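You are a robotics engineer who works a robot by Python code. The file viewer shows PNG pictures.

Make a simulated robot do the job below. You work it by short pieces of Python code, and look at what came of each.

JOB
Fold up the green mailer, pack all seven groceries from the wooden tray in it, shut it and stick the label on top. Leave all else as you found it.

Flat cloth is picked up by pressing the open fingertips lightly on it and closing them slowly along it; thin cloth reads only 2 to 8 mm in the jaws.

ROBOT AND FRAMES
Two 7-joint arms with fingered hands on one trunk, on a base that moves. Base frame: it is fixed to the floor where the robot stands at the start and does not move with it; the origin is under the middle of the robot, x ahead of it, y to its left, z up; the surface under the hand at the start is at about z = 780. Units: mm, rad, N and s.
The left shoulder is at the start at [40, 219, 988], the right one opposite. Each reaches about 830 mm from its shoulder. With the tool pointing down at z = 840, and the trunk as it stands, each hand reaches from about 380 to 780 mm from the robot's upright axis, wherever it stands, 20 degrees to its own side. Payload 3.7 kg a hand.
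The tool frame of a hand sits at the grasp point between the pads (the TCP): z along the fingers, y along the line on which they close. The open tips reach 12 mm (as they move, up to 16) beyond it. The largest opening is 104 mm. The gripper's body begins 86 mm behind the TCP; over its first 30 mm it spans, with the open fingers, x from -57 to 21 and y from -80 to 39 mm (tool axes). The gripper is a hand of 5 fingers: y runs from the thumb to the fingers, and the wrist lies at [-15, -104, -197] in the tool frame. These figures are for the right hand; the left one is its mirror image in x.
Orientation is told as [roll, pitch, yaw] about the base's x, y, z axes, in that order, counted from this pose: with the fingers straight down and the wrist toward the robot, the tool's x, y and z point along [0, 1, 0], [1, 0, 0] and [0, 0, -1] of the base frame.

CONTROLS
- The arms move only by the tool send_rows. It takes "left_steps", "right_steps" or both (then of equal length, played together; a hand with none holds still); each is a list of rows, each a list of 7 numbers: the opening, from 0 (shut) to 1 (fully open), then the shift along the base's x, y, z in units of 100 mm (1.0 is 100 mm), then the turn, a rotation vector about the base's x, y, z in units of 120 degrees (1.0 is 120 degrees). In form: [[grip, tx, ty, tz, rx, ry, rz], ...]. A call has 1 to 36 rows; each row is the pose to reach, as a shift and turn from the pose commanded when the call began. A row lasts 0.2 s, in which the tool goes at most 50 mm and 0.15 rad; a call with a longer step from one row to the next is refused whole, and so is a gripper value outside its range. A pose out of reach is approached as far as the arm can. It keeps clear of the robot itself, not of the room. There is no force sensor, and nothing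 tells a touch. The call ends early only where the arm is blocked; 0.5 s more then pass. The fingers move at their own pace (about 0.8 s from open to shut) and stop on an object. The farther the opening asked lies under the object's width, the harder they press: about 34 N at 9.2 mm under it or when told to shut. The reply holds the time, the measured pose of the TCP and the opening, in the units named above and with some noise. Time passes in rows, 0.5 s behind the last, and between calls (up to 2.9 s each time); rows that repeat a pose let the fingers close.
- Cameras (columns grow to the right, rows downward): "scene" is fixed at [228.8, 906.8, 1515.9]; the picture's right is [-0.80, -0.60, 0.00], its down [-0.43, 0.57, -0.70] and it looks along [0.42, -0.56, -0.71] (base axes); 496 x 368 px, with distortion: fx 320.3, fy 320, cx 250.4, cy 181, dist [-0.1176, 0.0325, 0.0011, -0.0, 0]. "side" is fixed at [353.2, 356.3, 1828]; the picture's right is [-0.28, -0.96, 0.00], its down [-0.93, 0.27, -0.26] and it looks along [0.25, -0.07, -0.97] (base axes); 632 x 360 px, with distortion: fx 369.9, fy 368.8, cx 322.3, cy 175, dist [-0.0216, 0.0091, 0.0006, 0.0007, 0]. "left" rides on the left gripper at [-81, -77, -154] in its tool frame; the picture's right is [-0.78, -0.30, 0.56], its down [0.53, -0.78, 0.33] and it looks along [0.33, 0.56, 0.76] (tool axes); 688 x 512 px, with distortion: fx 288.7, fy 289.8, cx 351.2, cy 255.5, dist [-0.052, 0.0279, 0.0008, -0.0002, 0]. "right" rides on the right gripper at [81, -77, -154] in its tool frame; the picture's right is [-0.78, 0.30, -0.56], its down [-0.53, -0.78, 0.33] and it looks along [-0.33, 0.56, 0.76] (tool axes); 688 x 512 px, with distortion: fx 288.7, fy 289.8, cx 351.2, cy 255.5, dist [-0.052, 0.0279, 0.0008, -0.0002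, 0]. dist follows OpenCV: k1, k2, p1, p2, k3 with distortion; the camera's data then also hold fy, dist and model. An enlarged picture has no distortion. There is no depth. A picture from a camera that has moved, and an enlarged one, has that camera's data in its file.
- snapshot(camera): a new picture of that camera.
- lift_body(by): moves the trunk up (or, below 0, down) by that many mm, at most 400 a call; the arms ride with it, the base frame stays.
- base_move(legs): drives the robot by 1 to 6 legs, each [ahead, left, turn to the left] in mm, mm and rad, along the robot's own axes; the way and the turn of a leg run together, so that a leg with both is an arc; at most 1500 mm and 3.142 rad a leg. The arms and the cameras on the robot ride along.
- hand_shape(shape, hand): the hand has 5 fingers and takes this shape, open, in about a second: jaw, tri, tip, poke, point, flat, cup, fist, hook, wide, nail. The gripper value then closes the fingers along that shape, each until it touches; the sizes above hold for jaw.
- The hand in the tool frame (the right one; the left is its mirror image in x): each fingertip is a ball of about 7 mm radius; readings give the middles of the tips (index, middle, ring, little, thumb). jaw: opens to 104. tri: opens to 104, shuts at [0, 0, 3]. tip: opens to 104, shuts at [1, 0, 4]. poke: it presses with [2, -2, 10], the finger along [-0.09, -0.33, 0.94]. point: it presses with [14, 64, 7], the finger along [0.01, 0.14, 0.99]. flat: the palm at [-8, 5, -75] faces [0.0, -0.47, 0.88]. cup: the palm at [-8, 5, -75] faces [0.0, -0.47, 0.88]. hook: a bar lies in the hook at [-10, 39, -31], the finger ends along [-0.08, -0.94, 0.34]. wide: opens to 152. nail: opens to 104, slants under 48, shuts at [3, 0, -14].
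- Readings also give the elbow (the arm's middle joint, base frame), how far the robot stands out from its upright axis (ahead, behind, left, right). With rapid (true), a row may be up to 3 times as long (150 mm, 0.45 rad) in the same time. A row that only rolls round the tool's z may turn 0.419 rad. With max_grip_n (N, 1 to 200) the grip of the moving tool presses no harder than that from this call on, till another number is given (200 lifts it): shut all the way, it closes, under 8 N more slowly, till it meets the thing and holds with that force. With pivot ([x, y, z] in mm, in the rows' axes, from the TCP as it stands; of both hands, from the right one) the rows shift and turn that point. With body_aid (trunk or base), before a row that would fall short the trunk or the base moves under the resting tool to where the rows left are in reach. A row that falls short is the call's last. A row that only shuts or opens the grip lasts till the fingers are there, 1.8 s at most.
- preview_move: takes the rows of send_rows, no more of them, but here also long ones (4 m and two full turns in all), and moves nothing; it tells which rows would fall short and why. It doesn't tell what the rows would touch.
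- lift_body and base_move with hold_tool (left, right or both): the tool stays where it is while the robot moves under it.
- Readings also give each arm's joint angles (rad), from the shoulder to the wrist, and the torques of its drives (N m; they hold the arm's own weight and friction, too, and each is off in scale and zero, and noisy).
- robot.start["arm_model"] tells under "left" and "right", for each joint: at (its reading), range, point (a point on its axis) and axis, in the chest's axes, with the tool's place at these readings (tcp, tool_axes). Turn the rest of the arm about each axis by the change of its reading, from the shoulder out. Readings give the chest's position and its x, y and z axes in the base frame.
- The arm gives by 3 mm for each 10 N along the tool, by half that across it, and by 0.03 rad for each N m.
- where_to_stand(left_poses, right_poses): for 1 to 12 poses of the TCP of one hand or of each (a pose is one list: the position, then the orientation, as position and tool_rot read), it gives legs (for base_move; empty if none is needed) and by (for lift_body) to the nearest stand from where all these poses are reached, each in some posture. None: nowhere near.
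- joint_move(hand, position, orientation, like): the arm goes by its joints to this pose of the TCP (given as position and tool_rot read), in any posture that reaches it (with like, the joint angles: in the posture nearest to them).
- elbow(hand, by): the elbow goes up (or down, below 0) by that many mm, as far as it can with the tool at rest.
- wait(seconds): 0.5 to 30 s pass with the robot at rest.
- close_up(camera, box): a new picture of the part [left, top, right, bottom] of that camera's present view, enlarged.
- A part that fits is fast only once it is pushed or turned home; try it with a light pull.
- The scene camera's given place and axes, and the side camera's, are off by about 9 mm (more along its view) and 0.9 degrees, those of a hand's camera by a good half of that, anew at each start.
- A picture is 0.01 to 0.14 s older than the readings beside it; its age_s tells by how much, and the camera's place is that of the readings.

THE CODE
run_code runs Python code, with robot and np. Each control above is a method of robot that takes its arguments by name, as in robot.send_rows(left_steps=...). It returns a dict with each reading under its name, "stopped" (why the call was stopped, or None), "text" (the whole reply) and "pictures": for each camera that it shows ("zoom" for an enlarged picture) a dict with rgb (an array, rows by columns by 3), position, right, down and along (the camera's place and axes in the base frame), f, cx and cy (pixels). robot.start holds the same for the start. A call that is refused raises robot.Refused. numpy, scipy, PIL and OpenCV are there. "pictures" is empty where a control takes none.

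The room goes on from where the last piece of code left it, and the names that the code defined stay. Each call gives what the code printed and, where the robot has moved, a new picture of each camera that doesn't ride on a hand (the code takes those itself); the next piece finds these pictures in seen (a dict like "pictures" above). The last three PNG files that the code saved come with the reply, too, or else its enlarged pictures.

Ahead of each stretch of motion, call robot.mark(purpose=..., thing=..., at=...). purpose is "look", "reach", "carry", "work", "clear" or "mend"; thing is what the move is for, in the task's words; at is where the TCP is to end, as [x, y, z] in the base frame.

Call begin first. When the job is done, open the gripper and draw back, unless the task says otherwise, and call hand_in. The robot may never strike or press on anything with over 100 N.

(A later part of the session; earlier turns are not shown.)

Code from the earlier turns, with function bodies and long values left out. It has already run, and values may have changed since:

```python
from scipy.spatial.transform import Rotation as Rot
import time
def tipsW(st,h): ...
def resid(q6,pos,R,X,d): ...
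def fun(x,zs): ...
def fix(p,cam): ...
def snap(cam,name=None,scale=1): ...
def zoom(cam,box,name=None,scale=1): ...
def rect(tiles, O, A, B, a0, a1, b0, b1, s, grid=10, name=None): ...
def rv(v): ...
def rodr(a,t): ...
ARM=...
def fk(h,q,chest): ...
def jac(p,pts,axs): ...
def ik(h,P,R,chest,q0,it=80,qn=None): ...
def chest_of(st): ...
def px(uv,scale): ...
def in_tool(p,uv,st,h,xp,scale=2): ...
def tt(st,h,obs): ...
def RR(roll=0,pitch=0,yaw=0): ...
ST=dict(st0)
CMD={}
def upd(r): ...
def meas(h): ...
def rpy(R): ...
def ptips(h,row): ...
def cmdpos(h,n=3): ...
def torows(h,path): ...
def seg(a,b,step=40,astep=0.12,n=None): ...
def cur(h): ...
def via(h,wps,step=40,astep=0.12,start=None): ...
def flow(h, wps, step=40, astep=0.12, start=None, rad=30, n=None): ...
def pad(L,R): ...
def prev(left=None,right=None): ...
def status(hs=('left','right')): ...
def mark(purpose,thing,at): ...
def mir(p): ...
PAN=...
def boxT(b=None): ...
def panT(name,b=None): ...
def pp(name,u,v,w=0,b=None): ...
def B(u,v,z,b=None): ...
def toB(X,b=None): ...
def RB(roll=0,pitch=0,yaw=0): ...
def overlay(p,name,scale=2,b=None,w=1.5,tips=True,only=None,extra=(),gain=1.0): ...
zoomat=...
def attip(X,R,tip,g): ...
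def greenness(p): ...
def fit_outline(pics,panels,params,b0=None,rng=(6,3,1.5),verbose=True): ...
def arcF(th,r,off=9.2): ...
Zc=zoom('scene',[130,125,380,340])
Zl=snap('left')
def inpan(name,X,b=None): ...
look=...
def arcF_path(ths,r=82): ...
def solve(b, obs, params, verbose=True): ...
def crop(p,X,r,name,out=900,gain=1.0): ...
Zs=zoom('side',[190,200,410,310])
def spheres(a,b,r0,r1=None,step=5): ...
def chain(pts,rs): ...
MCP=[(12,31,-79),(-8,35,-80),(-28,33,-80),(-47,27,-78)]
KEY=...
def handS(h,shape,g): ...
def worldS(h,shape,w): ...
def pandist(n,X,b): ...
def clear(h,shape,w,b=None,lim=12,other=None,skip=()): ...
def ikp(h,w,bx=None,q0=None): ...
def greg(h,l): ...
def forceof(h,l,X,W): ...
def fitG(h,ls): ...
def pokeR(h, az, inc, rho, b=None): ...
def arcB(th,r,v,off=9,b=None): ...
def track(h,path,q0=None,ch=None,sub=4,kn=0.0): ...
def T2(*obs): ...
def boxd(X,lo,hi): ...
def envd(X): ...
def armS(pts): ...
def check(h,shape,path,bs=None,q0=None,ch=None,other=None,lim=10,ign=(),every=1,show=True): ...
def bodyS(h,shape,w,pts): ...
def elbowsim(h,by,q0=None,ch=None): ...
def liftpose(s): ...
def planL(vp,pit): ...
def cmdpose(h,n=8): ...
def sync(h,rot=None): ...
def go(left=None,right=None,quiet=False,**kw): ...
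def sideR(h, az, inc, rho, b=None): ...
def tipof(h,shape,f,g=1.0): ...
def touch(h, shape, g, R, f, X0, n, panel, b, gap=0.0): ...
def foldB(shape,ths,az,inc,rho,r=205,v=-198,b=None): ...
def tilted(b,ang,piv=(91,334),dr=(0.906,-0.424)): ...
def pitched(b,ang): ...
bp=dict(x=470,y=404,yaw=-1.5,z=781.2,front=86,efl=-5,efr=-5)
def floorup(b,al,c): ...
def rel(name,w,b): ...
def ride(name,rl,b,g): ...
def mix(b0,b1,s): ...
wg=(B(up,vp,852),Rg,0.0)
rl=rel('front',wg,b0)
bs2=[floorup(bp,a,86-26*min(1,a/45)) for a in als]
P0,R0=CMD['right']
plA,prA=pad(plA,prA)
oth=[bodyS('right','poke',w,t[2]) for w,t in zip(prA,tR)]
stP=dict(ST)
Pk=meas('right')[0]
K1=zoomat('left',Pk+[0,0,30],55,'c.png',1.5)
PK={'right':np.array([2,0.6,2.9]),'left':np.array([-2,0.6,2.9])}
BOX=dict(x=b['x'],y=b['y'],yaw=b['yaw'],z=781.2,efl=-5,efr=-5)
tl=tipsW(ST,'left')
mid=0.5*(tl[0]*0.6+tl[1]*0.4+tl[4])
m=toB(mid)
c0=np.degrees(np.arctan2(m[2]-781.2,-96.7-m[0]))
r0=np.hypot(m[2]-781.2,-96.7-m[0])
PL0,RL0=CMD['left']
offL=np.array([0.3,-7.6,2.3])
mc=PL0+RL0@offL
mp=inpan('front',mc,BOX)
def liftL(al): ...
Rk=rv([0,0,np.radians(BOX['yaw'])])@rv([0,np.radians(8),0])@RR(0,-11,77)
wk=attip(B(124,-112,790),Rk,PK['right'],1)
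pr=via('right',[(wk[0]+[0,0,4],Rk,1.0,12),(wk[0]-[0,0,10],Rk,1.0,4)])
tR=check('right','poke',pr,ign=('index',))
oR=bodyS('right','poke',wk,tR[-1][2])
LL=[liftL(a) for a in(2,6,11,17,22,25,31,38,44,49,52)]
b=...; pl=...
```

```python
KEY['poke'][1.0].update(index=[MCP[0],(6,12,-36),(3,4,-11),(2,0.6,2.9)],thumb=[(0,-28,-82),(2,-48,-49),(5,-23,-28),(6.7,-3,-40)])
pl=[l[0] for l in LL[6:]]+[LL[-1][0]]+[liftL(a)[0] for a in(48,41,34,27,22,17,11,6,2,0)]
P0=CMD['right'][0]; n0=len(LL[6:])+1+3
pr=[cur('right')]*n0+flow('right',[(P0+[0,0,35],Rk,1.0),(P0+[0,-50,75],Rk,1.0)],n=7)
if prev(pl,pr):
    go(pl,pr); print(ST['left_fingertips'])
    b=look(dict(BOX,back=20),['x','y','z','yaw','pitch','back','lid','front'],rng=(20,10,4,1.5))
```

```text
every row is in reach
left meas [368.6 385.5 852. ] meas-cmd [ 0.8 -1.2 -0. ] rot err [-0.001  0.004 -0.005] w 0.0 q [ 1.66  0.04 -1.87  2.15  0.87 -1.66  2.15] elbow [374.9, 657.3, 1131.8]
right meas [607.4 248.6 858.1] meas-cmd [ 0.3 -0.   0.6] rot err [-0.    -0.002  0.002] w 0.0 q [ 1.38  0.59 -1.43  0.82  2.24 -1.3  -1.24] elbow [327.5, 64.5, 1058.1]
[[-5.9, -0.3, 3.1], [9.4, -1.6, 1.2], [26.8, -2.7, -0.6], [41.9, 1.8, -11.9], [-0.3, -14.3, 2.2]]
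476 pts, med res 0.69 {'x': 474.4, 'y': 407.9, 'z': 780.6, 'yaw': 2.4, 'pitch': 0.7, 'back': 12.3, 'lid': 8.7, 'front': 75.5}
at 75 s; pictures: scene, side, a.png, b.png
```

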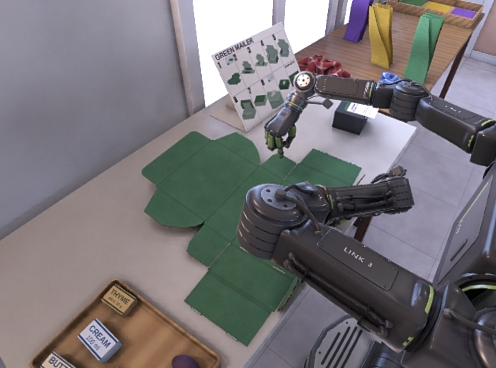

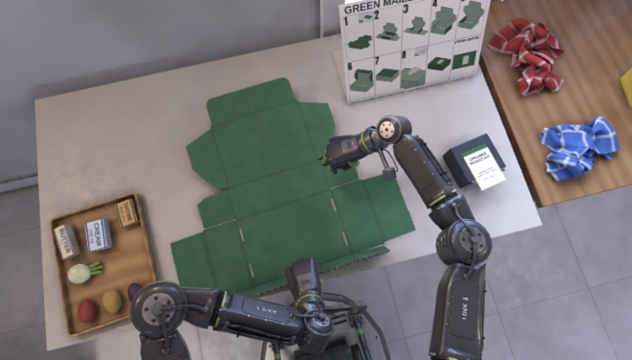

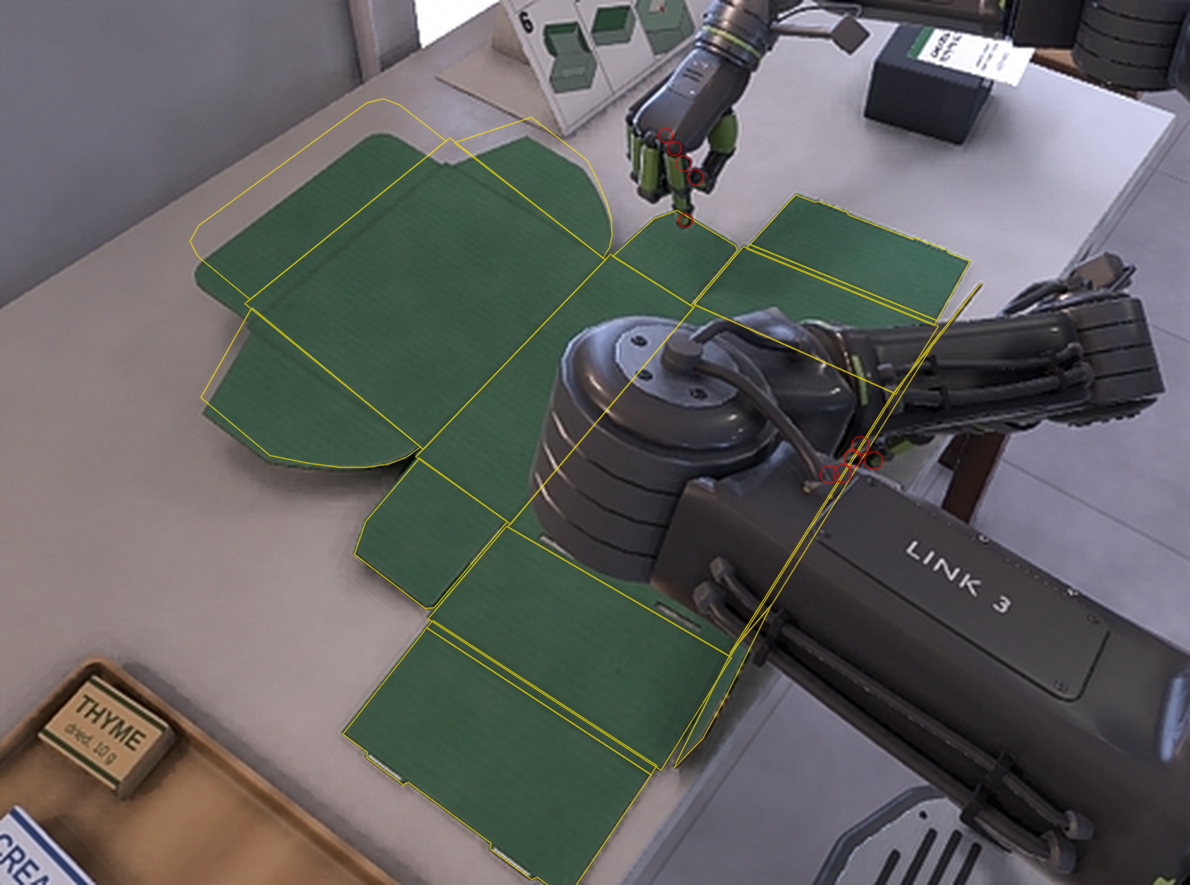

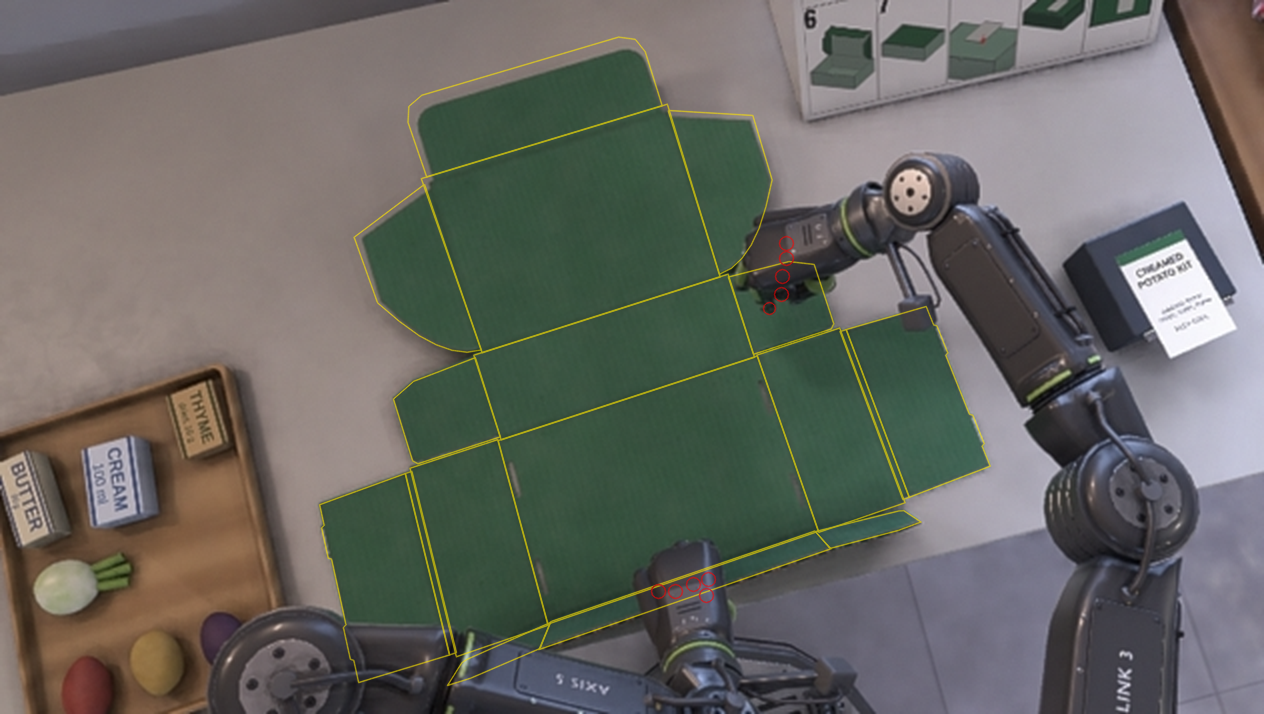

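```python
b=dict(BOX,x=474.4,y=407.9,yaw=2.4,back=13,lid=0,front=75)
b=fit_outline([Zs,Zc],list(PAN),['x','y','yaw','back','lid','tuck'],b,rng=(10,6,3,1.5))
overlay(Zc,'a.png',2.4,b=b); print(pp('flr',302,-216,0,b),pp('flr',340,-216,0,b))
```

```text
493 pts, med res 0.41 {'x': 474.3, 'y': 408.1, 'yaw': 2.3, 'back': 10.2, 'lid': -0.2, 'tuck': -1.3}
[781.6563444  204.33274879 816.9448766 ] [819.05754045 205.84840551 823.49112124]
at 75 s; pictures: a.png
```

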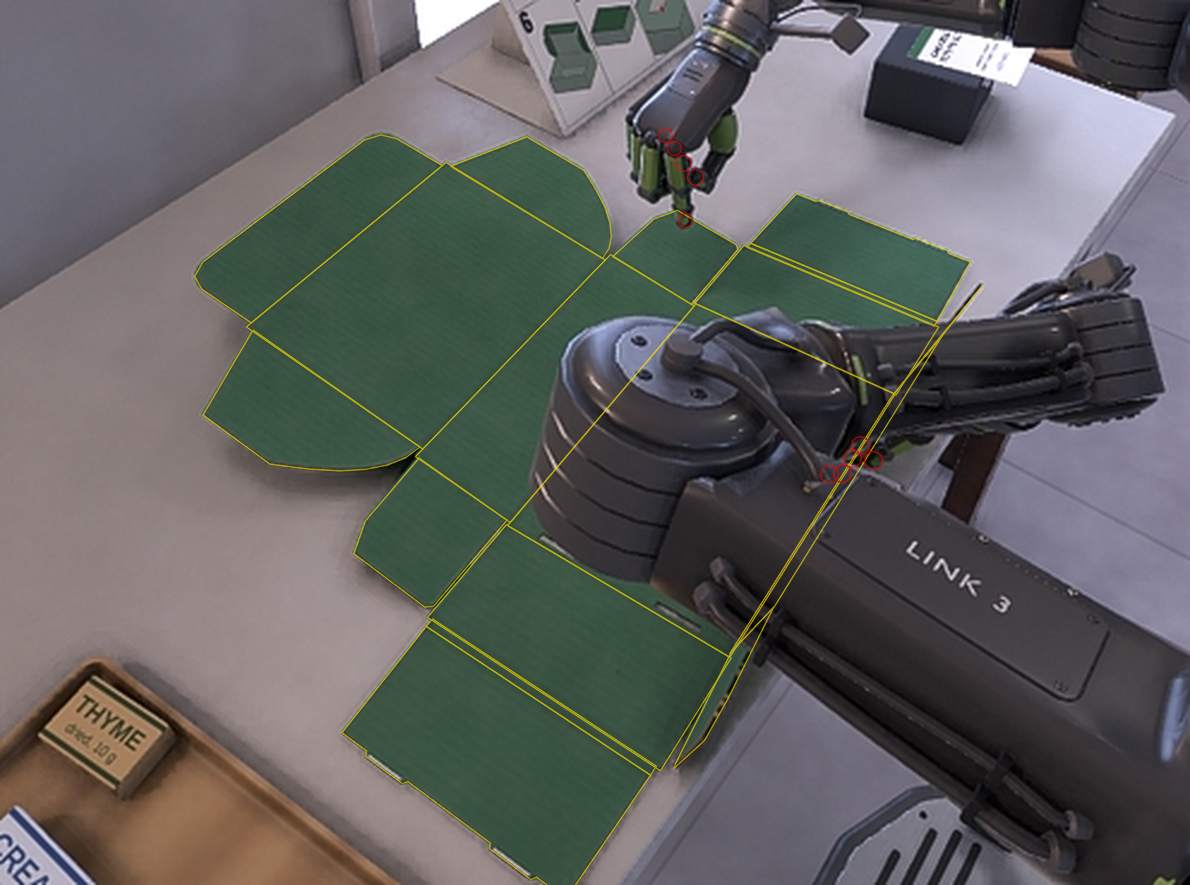

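```python
BOX=dict(x=b['x'],y=b['y'],yaw=b['yaw'],z=781.2,efl=-5,efr=-5,front=68.5,back=10)
def minclear(h,shape,w,b,pts=None,ign=()):
    S=worldS(h,shape,w); best=(99,'','')
    if pts is not None: S.update(armS(pts))
    for k,v in S.items():
        D={n:pandist(n,v[:,:3],b) for n in PAN}; D.update(envd(v[:,:3]))
        for n,d in D.items():
            if (k,n) in ign: continue
            best=min(best,(round(float((d-v[:,3]).min()),1),k,n))
    return best
res=[]
for az in(65,80,95):
  for inc in(15,22,30):
    for rho in(0,25,45,65,85):
        R=pokeR('right',az,inc,rho); bb=BOX
        w=touch('right','poke',1.0,R,'index',pp('flr',322,-203,0,bb),-panT('flr',bb)[1][:,2],'flr',bb,gap=1)
        o=track('right',seg(cur('right'),w,40,0.2),sub=2)[-1]; rg=ARM['right']['rg']; mg=np.minimum(o[0]-rg[:,0],rg[:,1]-o[0])
        res.append((minclear('right','poke',w,bb,o[2],ign=(('index','flr'),)),az,inc,rho,round(o[1]),mg.min().round(2),int(mg.argmin()),o[0].round(1)))
for r_ in sorted(res,key=lambda r:-r[0][0])[:22]: print(r_)
```

```text
((8.4, 'middle', 'table'), 95, 15, 85, 255, np.float64(0.0), 3, array([ 1.2,  0.1, -1.9,  0. ,  2.9, -1.5,  0.4]))
((7.9, 'middle', 'table'), 80, 15, 85, 97, np.float64(0.29), 4, array([ 1.5,  0.4, -2.2,  0.3,  2.6, -1. ,  1.1]))
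((7.9, 'thumb', 'flr'), 95, 22, 85, 115, np.float64(0.3), 3, array([ 1.5,  0.4, -2.2,  0.3,  2.4, -1. ,  0.6]))
((6.8, 'middle', 'flr'), 80, 22, 85, 135, np.float64(0.05), 3, array([ 1.3,  0.2, -1.7,  0.1,  2.3, -1.1,  0.8]))
((6.7, 'thumb', 'flr'), 95, 30, 65, 199, np.float64(0.24), 2, array([ 1.7,  0.4, -2.3,  0.3,  2.2, -0.9,  1. ]))
((6.1, 'thumb', 'flr'), 95, 30, 85, 239, np.float64(0.0), 3, array([ 1.2,  0. , -1.8,  0. ,  2.5, -1.2,  0.3]))
((5.4, 'ring', 'table'), 95, 22, 65, 96, np.float64(0.3), 3, array([ 1.5,  0.3, -1.8,  0.3,  2.4, -1. ,  0.6]))
((4.5, 'ring', 'table'), 80, 22, 65, 145, np.float64(0.0), 3, array([ 1.2,  0.1, -1.9,  0. ,  2.6, -1. ,  1. ]))
((4.2, 'middle', 'flr'), 80, 30, 85, 258, np.float64(0.0), 3, array([ 1.3, -0.1, -2. ,  0. ,  2.6, -1.3,  0.9]))
((2.8, 'little', 'table'), 95, 30, 45, 1283, np.float64(0.0), 0, array([-1.2, -0.4, -2.6,  0. , -2.3,  1.7, -3. ]))
((2.4, 'fore', 'back'), 80, 30, 65, 362, np.float64(0.0), 2, array([ 1.1, -0.2, -2.6,  0. ,  2.9, -1.1,  1.2]))
((1.8, 'little', 'table'), 80, 30, 45, 7, np.float64(0.1), 3, array([ 1.4,  0.2, -2. ,  0.1,  2.2, -0.6,  1.1]))
((1.4, 'ring', 'flr'), 65, 15, 85, 113, np.float64(0.0), 3, array([ 1.4, -0.1, -1.4,  0. ,  1.6, -1.1, -3. ]))
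((1.4, 'ring', 'table'), 95, 15, 65, 333, np.float64(0.3), 3, array([ 1.1,  0.5, -1.7,  0.3,  2. , -1. ,  0.8]))
((0.6, 'ring', 'flr'), 65, 22, 85, 179, np.float64(0.3), 6, array([ 1.4,  0. , -1.4,  0.3,  1.7, -1.1, -2.7]))
((0.4, 'ring', 'table'), 80, 15, 65, 1491, np.float64(0.0), 0, array([-1.2, -0.4, -2.6,  0. , -0.9,  0.1, -2.1]))
((-0.1, 'ring', 'flr'), 65, 22, 65, 94, np.float64(0.3), 3, array([ 1.6,  0.3, -2.2,  0.3,  2.2, -0.7,  1.9]))
((-0.6, 'little', 'table'), 65, 30, 45, 0, np.float64(0.0), 2, array([ 1.5,  0.2, -2.6,  0.4,  2.2, -0.4,  1.9]))
((-1.1, 'ring', 'table'), 65, 15, 65, 21, np.float64(0.17), 3, array([ 1.4,  0.2, -2. ,  0.2,  2.3, -0.8,  1.7]))
((-1.5, 'middle', 'flr'), 65, 30, 85, 186, np.float64(0.07), 3, array([ 1.5,  0.2, -1.3,  0.1,  1.9, -1.7, -1.9]))
((-2.0, 'ring', 'flr'), 65, 30, 65, 802, np.float64(0.0), 1, array([ 0.4, -0.4, -2.2,  0. ,  2.2, -1.8,  0.8]))
((-2.8, 'little', 'table'), 95, 22, 45, 234, np.float64(0.3), 3, array([ 1.1,  0.4, -1.5,  0.3,  2. , -0.8,  0.5]))
at 75 s; pictures: none, as the robot has not moved
```

```python
bend=dict(BOX,back=134,lid=5); bfr=dict(BOX)
def holdpose(h,u,v,pit,yaw,g,shape='jaw',press=0,roll=0):
    R=RB(roll,pit,yaw); S=worldS(h,shape,(np.zeros(3),R,g)); low=min((s[:,2]-s[:,3]).min() for s in S.values()); return (B(u,v,782.7-low-press),R,g)
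res=[]
for by in(0,-120,-200):
  q0=elbowsim('left',by)
  for u in(-45,-30):
    for pit in(-10,-22):
      for yaw,v in((0,0),(0,50),(-20,30)):
        w=holdpose('left',u,v,pit,yaw,0.05); o=track('left',seg(cur('left'),w,40,0.2),q0,sub=2)[-1]; rg=ARM['left']['rg']; mg=np.minimum(o[0]-rg[:,0],rg[:,1]-o[0])
        ign=[(f,n) for f in('index','middle','ring','little','thumb') for n in('floor','table')]
        ch=min((boxd(s[:,:3]-chest_of(ST)[0],(-100,-140,-160),(100,140,200))-s[:,3]).min() for k,s in bodyS('left','jaw',w,o[2]).items() if k!='upper')
        res.append((minclear('left','jaw',w,bend,o[2],ign),by,u,pit,yaw,v,round(o[1]),mg.min().round(2),int(mg.argmin()),o[2][3].round(0),round(ch)))
for r_ in sorted(res,key=lambda r:-r[0][0])[:16]: print(r_)
```

```text
((0.5, 'wrist', 'front'), -120, -45, -22, -20, 30, 0, np.float64(0.31), 3, array([ 340.,  778., 1013.]), 94)
((0.5, 'wrist', 'front'), -200, -45, -22, -20, 30, 0, np.float64(0.31), 3, array([326., 787., 987.]), 94)
((0.4, 'palm', 'front'), -120, -45, -22, 0, 50, 0, np.float64(0.17), 5, array([349., 736., 999.]), 80)
((0.4, 'palm', 'front'), -200, -45, -22, 0, 0, 0, np.float64(0.13), 5, array([344., 693., 969.]), 82)
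((0.4, 'palm', 'front'), -200, -45, -22, 0, 50, 0, np.float64(0.16), 5, array([336., 745., 973.]), 80)
((-0.2, 'fore', 'tuck'), 0, -45, -22, -20, 30, 0, np.float64(0.27), 2, array([ 373.,  720., 1109.]), 94)
((-0.3, 'wrist', 'front'), -120, -30, -22, 0, 50, 0, np.float64(0.22), 5, array([ 349.,  741., 1002.]), 95)
((-0.3, 'wrist', 'front'), -200, -30, -22, 0, 0, 0, np.float64(0.18), 5, array([345., 698., 972.]), 97)
((-0.3, 'wrist', 'front'), -200, -30, -22, 0, 50, 0, np.float64(0.21), 5, array([336., 749., 976.]), 95)
((-4.0, 'fore', 'tuck'), -120, -45, -22, 0, 0, 0, np.float64(0.14), 5, array([356., 686., 995.]), 82)
((-6.7, 'palm', 'lid'), 0, -30, -22, -20, 30, 0, np.float64(0.29), 2, array([ 371.,  727., 1110.]), 109)
((-6.7, 'palm', 'lid'), -120, -30, -22, -20, 30, 0, np.float64(0.34), 3, array([ 339.,  782., 1014.]), 109)
((-6.7, 'palm', 'lid'), -200, -30, -22, -20, 30, 0, np.float64(0.34), 3, array([325., 790., 989.]), 109)
((-8.0, 'fore', 'tuck'), -120, -30, -22, 0, 0, 0, np.float64(0.19), 5, array([357., 690., 997.]), 97)
((-10.0, 'wrist', 'tuck'), -200, -45, -10, 0, 50, 0, np.float64(0.24), 5, array([332., 756., 973.]), 113)
((-11.3, 'fore', 'tuck'), -120, -45, -10, 0, 50, 0, np.float64(0.27), 5, array([ 345.,  752., 1001.]), 113)
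at 75 s; pictures: none, as the robot has not moved
```

```python
def handS(h,shape,g):
    ks=sorted(KEY[shape]); k0=max([k for k in ks if k<=g] or [ks[0]]); k1=min([k for k in ks if k>=g] or [ks[-1]]); s=0 if k0==k1 else (g-k0)/(k1-k0); out={}
    for f in KEY[shape][k0]:
        pts=np.array(KEY[shape][k0][f],float)*(1-s)+s*np.array(KEY[shape][k1][f],float)
        out[f]=chain(pts,[17,11,9,7.6] if f=='thumb' else [9,8.5,7.8,7])
    out['palm']=np.vstack([spheres((x,22,-86),(xx,-45,-121),16,24,8) for x,xx in((7,-5),(-8,-12),(-25,-18),(-42,-27))])
    out['wrist']=np.vstack([spheres((-15,-62,-141),(-15,-104,-197),34,42,10),spheres((-15,-104,-197),(-15,-104,-197),50)])
    out['cam']=np.vstack([spheres((20,-84,-171),(70,-84,-171),8),spheres((84,-84,-171),(84,-84,-171),21)])
    if h=='left':
        for v in out.values(): v[:,0]*=-1
    return out
def armS(pts): return {'fore':spheres(pts[3],pts[5],44,38,20),'elbow':spheres(pts[3],pts[3],64),'upper':spheres(pts[1],pts[3],52,52,30)}
res=[]
for u in(-48,-38):
    for pit in(-14,-19):
      for yaw,v,roll in((-20,30,0),(-20,70,0),(-35,50,0),(-35,70,0),(-20,50,-12),(-35,50,-10)):
        w=holdpose('left',u,v,pit,yaw,0.05,roll=roll); o=track('left',seg(cur('left'),w,40,0.2),sub=2)[-1]; rg=ARM['left']['rg']; mg=np.minimum(o[0]-rg[:,0],rg[:,1]-o[0])
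        res.append((minclear('left','jaw',w,bend,o[2],ign),u,pit,yaw,v,roll,round(o[1]),mg.min().round(2),int(mg.argmin()),o[2][3].round(0)))
for r_ in sorted(res,key=lambda r:-r[0][0])[:8]: print(r_)
def thumbB(t,yaw,pit,roll,g=0.44,u=318,v=-203,gap=0):
    bb=dict(BOX,back=t); R=rodr(boxT()[1][:,1],-np.radians(roll))@RB(0,pit,yaw)
    return touch('right','nail',g,R,'thumb',pp('flr',u,v,0,bb),-panT('flr',bb)[1][:,2],'flr',bb,gap)
for yaw,p0,p1,r1 in((65,-30,-50,20),(75,-30,-55,20),(55,-35,-55,25)):
    tt_=np.arange(10,71,10); ph=[thumbB(t,yaw+15*(t-10)/60,p0+(p1-p0)*(t-10)/60,r1*(t-10)/60) for t in tt_]
    q0=track('right',seg(cur('right'),ph[0],40,0.2),sub=2)[-1]; print(yaw,round(q0[1]),end=' ')
    check('right','nail',ph,[dict(BOX,back=t) for t in tt_],q0=q0[0],ign=(('thumb','flr'),),lim=14)
```

```text
((2.2, 'palm', 'lid'), -48, -19, -20, 70, 0, 0, np.float64(0.23), 3, array([ 360.,  765., 1115.]))
((1.6, 'wrist', 'front'), -48, -19, -20, 50, -12, 0, np.float64(0.26), 3, array([ 345.,  802., 1095.]))
((0.3, 'palm', 'lid'), -48, -14, -20, 50, -12, 0, np.float64(0.28), 3, array([ 342.,  807., 1098.]))
((-2.1, 'palm', 'lid'), -48, -14, -20, 70, 0, 0, np.float64(0.25), 3, array([ 357.,  774., 1118.]))
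((-2.5, 'fore', 'tuck'), -48, -19, -20, 30, 0, 0, np.float64(0.3), 3, array([ 372.,  724., 1111.]))
((-2.6, 'palm', 'lid'), -38, -19, -20, 50, -12, 0, np.float64(0.29), 3, array([ 343.,  804., 1095.]))
((-4.3, 'palm', 'lid'), -38, -19, -20, 70, 0, 0, np.float64(0.26), 3, array([ 359.,  770., 1116.]))
((-4.7, 'palm', 'lid'), -48, -19, -35, 50, 0, 0, np.float64(0.26), 2, array([ 350.,  791., 1117.]))
65 174 right 7 rows; maxerr 172.7 margin [1.56 0.6  1.74 0.03 0.69 0.28 1.03] elbow z min 1068 end q [ 1.4   0.36 -0.51  0.13  2.13 -1.72 -1.97] 
    [((0.6, 6), ('middle', 'flr')), ((6.9, 0), ('index', 'flr')), ((10.6, 4), ('ring', 'flr'))]
75 159 right 7 rows; maxerr 160.8 margin [1.85 0.96 1.79 0.39 0.52 0.81 1.7 ] elbow z min 998 end q [ 1.12  0.56 -0.45  0.42  2.34 -1.2  -1.3 ] 
    [((1.9, 6), ('middle', 'flr')), ((9.0, 0), ('index', 'flr')), ((9.8, 4), ('ring', 'flr'))]
55 250 right 7 rows; maxerr 928.7 margin [0.   0.   1.47 0.   0.45 0.   0.  ] elbow z min 956 end q [ 2.97 -0.4  -0.37  0.03  2.   -1.41 -3.  ] 
    [((4.1, 6), ('middle', 'flr')), ((5.8, 0), ('index', 'flr')), ((12.8, 5), ('ring', 'flr')), ((14.0, 0), ('thumb', 'table')), ((24.3, 6), ('elbow', 'chest')), ((26.7, 0), ('fore', 'table')), ((27.7, 0), ('fore', 'inr'))]
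at 75 s; pictures: none, as the robot has not moved
```

```python
def track(h,path,q0=None,ch=None,sub=4):
    ch=ch or chest_of(ST); q=np.array(q0 if q0 is not None else ST[h+'_joint angles'],float); rg=ARM[h]['rg']; out=[]
    p,R,_,_=fk(h,q,ch); a=(p,R,0)
    for w in path:
        for P,Rr,_ in seg(a,(w[0],w[1],0),n=sub):
            for it in range(4):
                p,R,pts,axs=fk(h,q,ch); e=np.r_[(P-p)/300,Rot.from_matrix(Rr@R.T).as_rotvec()]; J=jac(p,pts,axs)
                lam=1e-4+0.05*min(e@e,1); dq=J.T@np.linalg.solve(J@J.T+lam*np.eye(6),e)
                lk=((q+dq<rg[:,0])|(q+dq>rg[:,1]))
                if lk.any(): J=J*(~lk); dq=J.T@np.linalg.solve(J@J.T+lam*np.eye(6),e)
                q=np.clip(q+dq*min(1,0.15/max(np.abs(dq).max(),1e-9)),rg[:,0],rg[:,1])
        p,R,pts,axs=fk(h,q,ch); a=(w[0],w[1],0); out.append((q.copy(),np.linalg.norm(w[0]-p)+100*Rot.from_matrix(w[1]@R.T).magnitude(),pts))
    return out
c0_=chest_of(ST)
for bx in(50,70):
  ch=(c0_[0]+[bx,0,0],c0_[1]); st=(CMD['right'][0]+[bx,0,0],CMD['right'][1],1)
  for u,yaw,y1,p0,p1,r1 in((300,65,85,-28,-55,30),(300,70,90,-28,-60,30),(285,65,85,-28,-55,30)):
    tt_=np.arange(10,81,10); ph=[thumbB(t,yaw+(y1-yaw)*(t-10)/70,p0+(p1-p0)*(t-10)/70,r1*(t-10)/70,u=u) for t in tt_]
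    q0=track('right',seg(st,ph[0],40,0.2),ch=ch,sub=2)[-1]; print(bx,u,yaw,round(q0[1]),end=' ')
    tr_=check('right','nail',ph,[dict(BOX,back=t) for t in tt_],q0=q0[0],ch=ch,ign=(('thumb','flr'),),lim=14)
  ths=np.arange(24,135,10); fold=foldB('nail',ths,(85,95),(33,33),(10,10),r=215,b=BOX)
  q0=track('right',seg(ph[1],fold[0],40,0.2),tr_[1][0],ch=ch,sub=2)[-1]
  check('right','nail',fold,[dict(BOX,back=t) for t in ths],q0=q0[0],ch=ch,ign=(('index','flr'),),lim=14)
```

```text
50 300 65 49 right 8 rows; maxerr 49.0 margin [1.64 0.76 1.28 0.27 0.   0.58 0.92] elbow z min 1017 end q [ 1.12  0.84 -1.03  1.07  2.86 -1.41 -2.08] 
    [((-4.9, 6), ('ring', 'flr')), ((0.5, 7), ('middle', 'flr')), ((4.5, 0), ('index', 'flr')), ((6.6, 5), ('little', 'flr'))]
50 300 70 57 right 8 rows; maxerr 57.2 margin [1.61 0.72 1.   0.17 0.   0.38 0.91] elbow z min 1019 end q [ 1.17  0.74 -1.03  0.88  2.86 -1.62 -2.09] 
    [((-4.6, 6), ('ring', 'flr')), ((-0.1, 7), ('middle', 'flr')), ((5.7, 0), ('index', 'flr')), ((6.5, 5), ('little', 'flr'))]
50 285 65 36 right 8 rows; maxerr 36.3 margin [1.65 0.69 1.32 0.11 0.04 0.56 0.91] elbow z min 1007 end q [ 1.07  0.83 -0.98  1.06  2.82 -1.42 -2.09] 
    [((-7.9, 7), ('ring', 'flr')), ((-6.1, 6), ('little', 'flr')), ((0.5, 7), ('middle', 'flr')), ((4.5, 0), ('index', 'flr'))]
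right 12 rows; maxerr 0.0 margin [1.01 0.64 0.56 0.16 0.33 1.3  2.27] elbow z min 1044 end q [ 1.9   1.93 -2.01  2.36  2.05 -0.71  0.53] 
    [((1.8, 0), ('middle', 'flr'))]
70 300 65 32 right 8 rows; maxerr 106.8 margin [1.59 0.72 1.28 0.07 0.   0.21 0.8 ] elbow z min 1018 end q [ 1.37  0.37 -1.21  0.1   2.86 -1.8  -2.2 ] 
    [((-4.9, 6), ('ring', 'flr')), ((0.5, 7), ('middle', 'flr')), ((4.5, 0), ('index', 'flr')), ((6.6, 5), ('little', 'flr'))]
70 300 70 42 right 8 rows; maxerr 117.6 margin [1.58 0.71 1.27 0.   0.   0.17 0.79] elbow z min 1019 end q [ 1.38  0.31 -1.21  0.03  2.86 -1.84 -2.21] 
    [((-4.6, 6), ('ring', 'flr')), ((-0.1, 7), ('middle', 'flr')), ((5.7, 0), ('index', 'flr')), ((6.5, 5), ('little', 'flr'))]
70 285 65 21 right 8 rows; maxerr 21.0 margin [1.68 0.7  1.33 0.1  0.04 0.63 0.93] elbow z min 1001 end q [ 1.    0.89 -0.93  1.19  2.82 -1.38 -2.08] 
    [((-7.9, 7), ('ring', 'flr')), ((-6.1, 6), ('little', 'flr')), ((0.5, 7), ('middle', 'flr')), ((4.5, 0), ('index', 'flr'))]
right 12 rows; maxerr 303.9 margin [1.4  0.75 1.08 0.06 0.13 0.08 2.52] elbow z min 1021 end q [ 1.23  0.73 -1.48  0.1   2.74 -1.93 -0.48] 
    [((1.8, 0), ('middle', 'flr'))]
at 75 s; pictures: none, as the robot has not moved
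```

```python
P0,R0=CMD['left']
pl=[(P0+[-3,0,0],R0,0.3),(P0+[-6,0,12],R0,0.5),(P0+[-6,8,34],R0,0.7),(P0+[0,25,52],R0,0.85)]
if prev(pl):
    mark('clear','front wall of the mailer',pl[-1][0]); go(pl,max_grip_n=200)
    mark('reach','left side panel and lid flap of the mailer',B(-25,282,790))
    r=upd(robot.base_move(legs=[[52,0,0]])); print(r['robot x, y, heading'],r['stopped'])
    r=upd(robot.hand_shape(shape='flat',hand='right')); print(ST['right_fingertips'])
    sync('left'); sync('right'); status()
    b=look(dict(BOX),['x','y','z','yaw','pitch','back'],rng=(12,6,3,1.5),hand=False)
```

```text
every row is in reach
left meas [365.7 412.8 902.8] meas-cmd [-2.1  1.1 -1.2] rot err [ 0.001  0.004 -0.005] w 89.0 q [ 1.76  0.15 -1.75  2.26  1.   -1.69  2.1 ] elbow [368.3, 689.9, 1163.4]
[67.7, 445.2, -0.002] None
[[10.6, 94.6, -21.0], [-10.7, 100.1, -13.0], [-31.9, 92.4, -20.2], [-55.5, 67.7, -27.7], [42.4, 55.2, -46.5]]
sync left [416.5 411.2 903.6] meas-cmd [ 0.5  0.6 -0.3] rot [-0.017 -0.006 -0.001] fit 1.39
sync right [657.2 248.1 857.1] meas-cmd [ 0.6 -0.4 -1.3] rot [-0.003 -0.006 -0.004] fit 2.17
left meas [417.  411.8 903.3] meas-cmd [ 0.5  0.6 -0.3] rot err [0.017 0.006 0.001] w 89.9 q [ 1.76  0.15 -1.75  2.26  1.   -1.69  2.1 ] elbow [420.5, 689.5, 1162.7]
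right meas [657.8 247.7 855.8] meas-cmd [ 0.6 -0.4 -1.3] rot err [0. 0. 0.] w 0.0 q [ 1.39  0.59 -1.43  0.82  2.24 -1.31 -1.24] elbow [379.8, 63.1, 1059.2]
437 pts, med res 0.39 {'x': 470.4, 'y': 416.1, 'z': 800.4, 'yaw': -1.2, 'pitch': 11.3, 'back': 11.0}
at 81 s; pictures: scene, side, a.png, b.png
```

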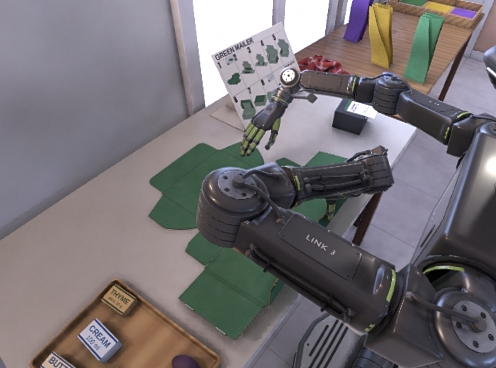

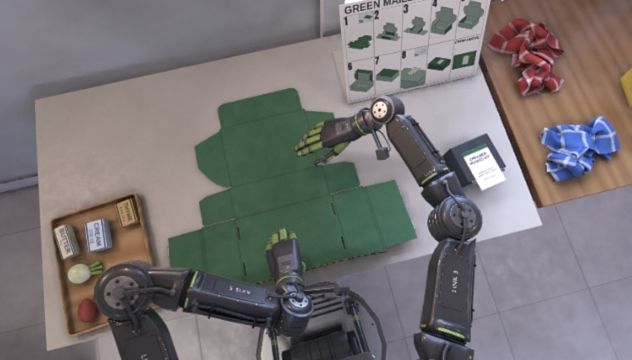

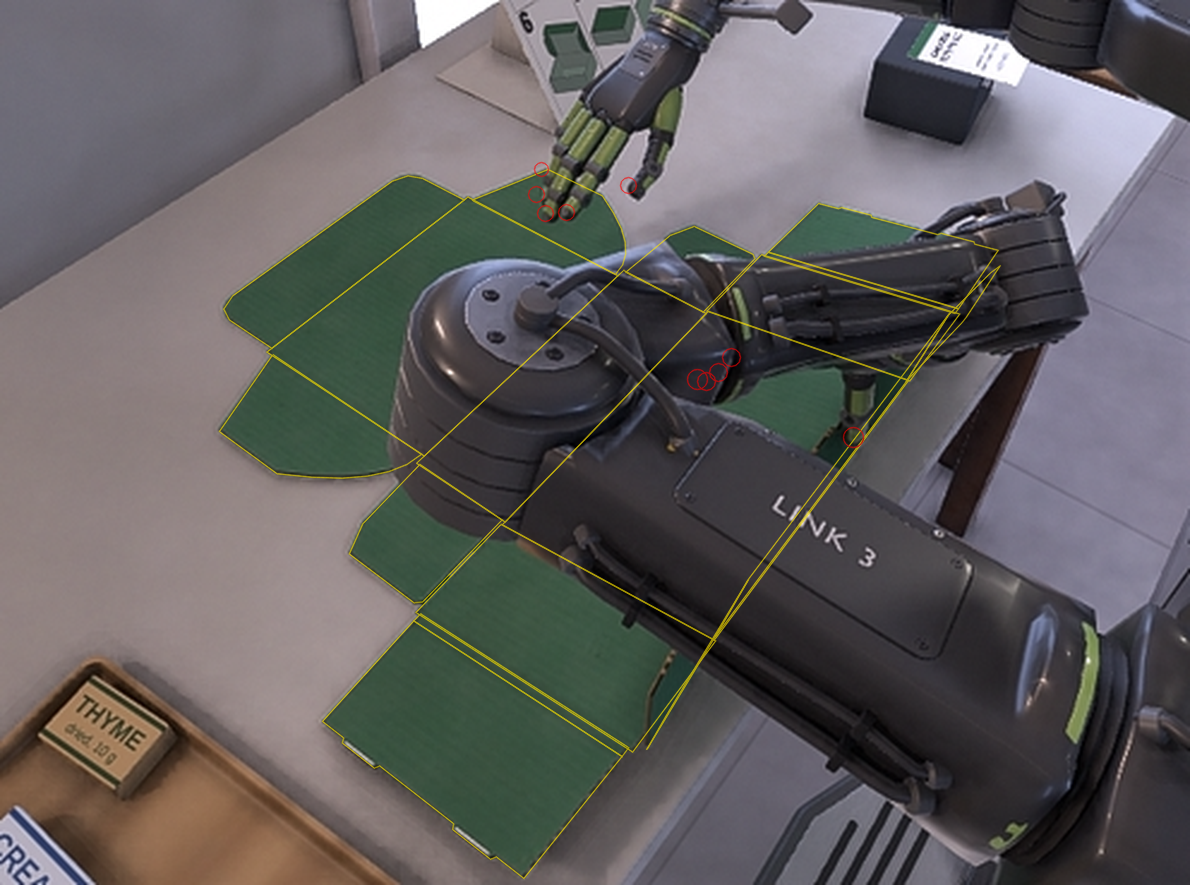

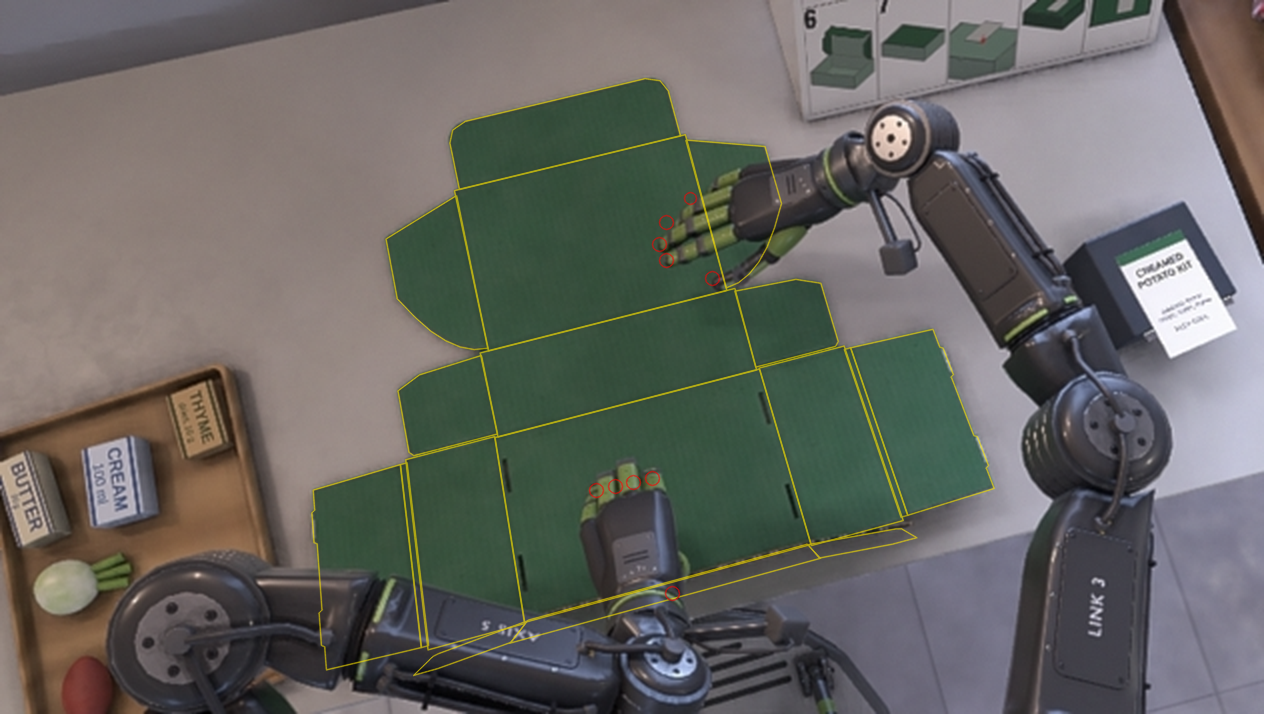

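```python
CMD['left']=(CMD['left'][0],meas('left')[1]); bnow=dict(b,front=80)
t_,R_=panT('back',bnow); hb=t_+R_@np.array([96.7,0,0]); yw=np.radians(bnow['yaw'])
BOX=dict(x=hb[0]-96.7*np.cos(yw),y=hb[1]-96.7*np.sin(yw),yaw=bnow['yaw'],z=781.2,efl=-5,efr=-5,front=68.5,back=10); print(BOX)
def strt(m,t): m=np.array(m,float);t=np.array(t,float); return [m,m+(t-m)*.5,m+(t-m)*.8,t]
KEY['flat']={1.0:dict(index=strt(MCP[0],(11,95,-21)),middle=strt(MCP[1],(-10,102,-15)),ring=strt(MCP[2],(-31,95,-21)),little=strt(MCP[3],(-54,72,-29)),thumb=[(8,-26,-84),(30,5,-66),(38,32,-55),(42,55,-46)])}
def flatR(h,az,inc,rho,b=None):
    a=np.radians(az+(b or BOX)['yaw']); i=np.radians(inc); d=np.array([np.cos(a)*np.cos(i),np.sin(a)*np.cos(i),-np.sin(i)])
    up=np.array([np.cos(a)*np.sin(i),np.sin(a)*np.sin(i),np.cos(i)]); s=1 if h=='right' else -1
    f=np.array([0,0.70,0.714]); f/=np.linalg.norm(f); e=np.array([s,0,0.]); upr=rodr(d,np.radians(rho)*s)@up
    return np.c_[d,upr,np.cross(d,upr)]@np.c_[f,e,np.cross(f,e)].T
FING=('index','middle','ring','little')
def touchF(h,shape,R,tp,X0,n,panel,b,gap=0,fs=FING,g=1.0,far=60):
    S=handS(h,shape,g); V=np.vstack([S[f] for f in fs])
    for s in np.arange(far,-15,-0.5):
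        w=attip(X0+n*s,R,tp,g)
        if (pandist(panel,w[0]+V[:,:3]@R.T,b)-V[:,3]).min()<=gap: break
    return w
FT={'right':np.array([11,95,-21.]),'left':np.array([-11,95,-21.])}
def foldF(t,sch,b=None):
    b=b or BOX; f=lambda k:np.interp(t,sch['t'],sch[k]); bb=dict(b,back=t); R=flatR('right',f('az'),f('inc'),f('rho'),b)
    return touchF('right','flat',R,FT['right'],pp('flr',f('u'),f('v'),0,bb),-panT('flr',bb)[1][:,2],'flr',bb)
ths=np.array([10,18,28,40,52,65,80,95,110,122,134])
for sch in(dict(t=[10,40,80,134],az=[52,62,85,95],inc=[17,15,15,25],rho=[-90,-75,-35,-25],u=[292,292,290,288],v=[-185,-185,-182,-182]),
           dict(t=[10,40,80,134],az=[60,70,88,100],inc=[17,15,15,20],rho=[-90,-85,-55,-45],u=[292,292,290,288],v=[-185,-185,-182,-182])):
    fold=[foldF(t,sch) for t in ths]; print((fold[0][0]+fold[0][1]@FT['right']).round(0))
    pre=(fold[0][0]-fold[0][1]@np.array([0,.7,.71])*50+[0,0,-8],fold[0][1],1)
    ap=flow('right',[(pre[0]+[-10,-10,60],pre[1],1),pre],step=35); tA=check('right','flat',ap)
    tr_=check('right','flat',fold,[dict(BOX,back=t) for t in ths],q0=tA[-1][0],ign=[(f,'flr') for f in FING],lim=14); print([t[0].round(1) for t in tr_[::3]])
```

```text
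{'x': np.float64(468.5222448054918), 'y': np.float64(416.10802122836037), 'yaw': -1.2396852883623994, 'z': 781.2, 'efl': -5, 'efr': -5, 'front': 68.5, 'back': 10}
[758. 225. 792.]
right 8 rows; maxerr 0.0 margin [1.61 1.04 1.15 0.63 0.3  0.77 1.3 ] elbow z min 965 end q [ 0.94  0.72 -1.11  0.66  2.56 -0.93 -1.71] 
    [((-0.8, 7), ('thumb', 'table')), ((0.9, 7), ('wrist', 'disp')), ((4.7, 6), ('index', 'flr')), ((7.7, 7), ('little', 'table')), ((8.2, 6), ('middle', 'flr')), ((9.8, 7), ('middle', 'table')), ((12.5, 6), ('fore', 'disp'))]
right 11 rows; maxerr 0.0 margin [1.75 0.96 1.19 0.42 0.21 0.54 1.27] elbow z min 963 end q [ 1.15  1.41 -1.38  1.73  2.57 -1.37 -0.51] 
    [((-7.3, 0), ('thumb', 'table')), ((-5.6, 8), ('thumb', 'flr')), ((1.3, 0), ('little', 'table')), ((3.3, 0), ('middle', 'table')), ((5.3, 0), ('index', 'table')), ((5.3, 0), ('ring', 'table')), ((8.6, 0), ('wrist', 'table')), ((9.1, 0), ('palm', 'table'))]
[array([ 1. ,  0.6, -1.1,  0.5,  2.5, -0.9, -1.7]), array([ 1.1,  0.7, -1.2,  0.7,  2.5, -1.1, -1.4]), array([ 1.2,  1. , -1.3,  1.1,  2.7, -1.5, -0.7]), array([ 1.2,  1.4, -1.4,  1.7,  2.6, -1.4, -0.5])]
[757. 225. 794.]
right 8 rows; maxerr 14.6 margin [1.61 0.96 1.16 0.22 0.28 0.72 1.15] elbow z min 979 end q [ 1.08  0.55 -1.19  0.25  2.59 -1.22 -1.86] 
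    [((-13.0, 7), ('wrist', 'disp')), ((1.2, 7), ('thumb', 'table')), ((1.7, 7), ('fore', 'disp')), ((5.8, 6), ('index', 'flr')), ((8.6, 6), ('middle', 'flr')), ((9.7, 7), ('little', 'table'))]
right 11 rows; maxerr 20.4 margin [1.63 0.88 0.99 0.22 0.15 0.49 1.17] elbow z min 976 end q [ 1.26  1.31 -1.57  1.58  2.64 -1.42 -1.  ] 
    [((-5.3, 0), ('thumb', 'table')), ((1.2, 9), ('thumb', 'flr')), ((3.3, 0), ('little', 'table')), ((5.3, 0), ('middle', 'table')), ((7.2, 0), ('index', 'table')), ((7.2, 0), ('ring', 'table')), ((10.6, 0), ('wrist', 'table')), ((11.1, 0), ('palm', 'table'))]
[array([ 1.1,  0.5, -1.2,  0.3,  2.6, -1.1, -1.8]), array([ 1.3,  0.5, -1.4,  0.3,  2.7, -1.4, -1.7]), array([ 1.3,  0.9, -1.5,  0.9,  2.7, -1.5, -1.1]), array([ 1.3,  1.3, -1.5,  1.5,  2.7, -1.4, -1. ])]
at 81 s; pictures: none, as the robot has not moved
```

```python
def evalF(t,az,inc,rho,u,v,q0):
    sch=dict(t=[0,180],az=[az]*2,inc=[inc]*2,rho=[rho]*2,u=[u]*2,v=[v]*2); w=foldF(t,sch); bb=dict(BOX,back=t)
    q,ep,er,pts=ik('right',w[0],w[1],chest_of(ST),q0,25); rg=ARM['right']['rg']
    return minclear('right','flat',w,bb,pts,[(f,'flr') for f in FING]),round(ep+100*er),np.minimum(q-rg[:,0],rg[:,1]-q).min().round(2)
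t0=time.time(); res=[]
for az in(42,50):
  for inc in(19,23,27):
    for rho in(-92,-84):
      for u,v in((295,-190),(310,-192)):
        res.append((evalF(10,az,inc,rho,u,v,[1,.7,-1.1,.7,2.4,-.8,-1.6]),az,inc,rho,u,v))
for r_ in sorted(res,key=lambda r:-r[0][0][0])[:8]: print(r_)
for t,azs in((40,(55,68)),(80,(80,92)),(110,(88,100)),(134,(92,105))):
  res=[]
  for az in azs:
    for inc in(15,28):
      for rho in(-80,-55,-30):
        res.append((evalF(t,az,inc,rho,305,-188,[1.2,1,-1.3,1.1,2.5,-1.3,-.8]),az,inc,rho))
  print(t,sorted(res,key=lambda r:-r[0][0][0])[:6])
print(time.time()-t0)
```

```text
(((1.2, 'thumb', 'flr'), 0, np.float64(0.3)), 50, 19, -92, 310, -192)
(((0.8, 'middle', 'table'), 0, np.float64(0.79)), 42, 23, -92, 310, -192)
(((0.5, 'thumb', 'flr'), 0, np.float64(0.4)), 50, 23, -92, 310, -192)
(((0.3, 'thumb', 'flr'), 0, np.float64(0.45)), 50, 27, -92, 310, -192)
(((0.2, 'middle', 'table'), 0, np.float64(0.59)), 50, 23, -92, 295, -190)
(((-1.2, 'thumb', 'table'), 0, np.float64(0.76)), 42, 19, -92, 310, -192)
(((-1.3, 'middle', 'table'), 0, np.float64(0.9)), 42, 23, -92, 295, -190)
(((-1.9, 'thumb', 'table'), 0, np.float64(0.54)), 50, 19, -92, 295, -190)
40 [(((15.5, 'thumb', 'flr'), 0, np.float64(0.5)), 68, 15, -30), (((12.1, 'thumb', 'flr'), 0, np.float64(0.56)), 68, 28, -30), (((12.0, 'thumb', 'flr'), 0, np.float64(0.27)), 68, 15, -55), (((10.8, 'thumb', 'flr'), 0, np.float64(0.88)), 55, 15, -30), (((10.5, 'thumb', 'flr'), 0, np.float64(0.48)), 68, 28, -55), (((7.2, 'thumb', 'flr'), 0, np.float64(0.88)), 55, 15, -55)]
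80 [(((20.0, 'thumb', 'flr'), 0, np.float64(0.21)), 92, 15, -80), (((18.6, 'thumb', 'flr'), 0, np.float64(0.19)), 92, 15, -55), (((18.5, 'thumb', 'flr'), 0, np.float64(0.27)), 92, 28, -80), (((18.1, 'thumb', 'flr'), 0, np.float64(0.47)), 80, 15, -80), (((16.8, 'thumb', 'flr'), 0, np.float64(0.5)), 80, 28, -80), (((16.7, 'thumb', 'flr'), 0, np.float64(0.46)), 80, 15, -55)]
110 [(((17.8, 'thumb', 'flr'), 0, np.float64(0.52)), 88, 15, -80), (((17.4, 'thumb', 'flr'), 0, np.float64(0.29)), 100, 15, -80), (((13.8, 'thumb', 'flr'), 0, np.float64(0.56)), 88, 28, -80), (((13.8, 'thumb', 'flr'), 0, np.float64(0.35)), 100, 28, -80), (((12.2, 'thumb', 'flr'), 0, np.float64(0.27)), 100, 15, -55), (((10.9, 'thumb', 'flr'), 0, np.float64(0.48)), 88, 15, -55)]
134 [(((24.1, 'thumb', 'flr'), 0, np.float64(0.33)), 105, 15, -30), (((22.8, 'thumb', 'flr'), 0, np.float64(0.4)), 105, 28, -30), (((18.1, 'thumb', 'flr'), 0, np.float64(0.35)), 92, 28, -30), (((17.0, 'thumb', 'flr'), 0, np.float64(0.37)), 105, 15, -80), (((16.9, 'thumb', 'flr'), 0, np.float64(0.18)), 92, 15, -30), (((14.7, 'thumb', 'flr'), 0, np.float64(0.45)), 105, 28, -80)]
8.068791389465332
at 81 s; pictures: none, as the robot has not moved
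```

```python
import inspect
print(BOX); print(bnow)
Zs=snap('scene','a.png',2); Zc=snap('side','b.png',2)
```

```text
{'x': np.float64(468.5222448054918), 'y': np.float64(416.10802122836037), 'yaw': -1.2396852883623994, 'z': 781.2, 'efl': -5, 'efr': -5, 'front': 68.5, 'back': 10}
{'x': 470.3845072140934, 'y': 416.06772193141364, 'yaw': -1.2396852883623994, 'z': 800.4229186282087, 'efl': -5, 'efr': -5, 'front': 80, 'back': 11.044177383439441, 'pitch': 11.264068350299729}
at 81 s; pictures: a.png, b.png
```

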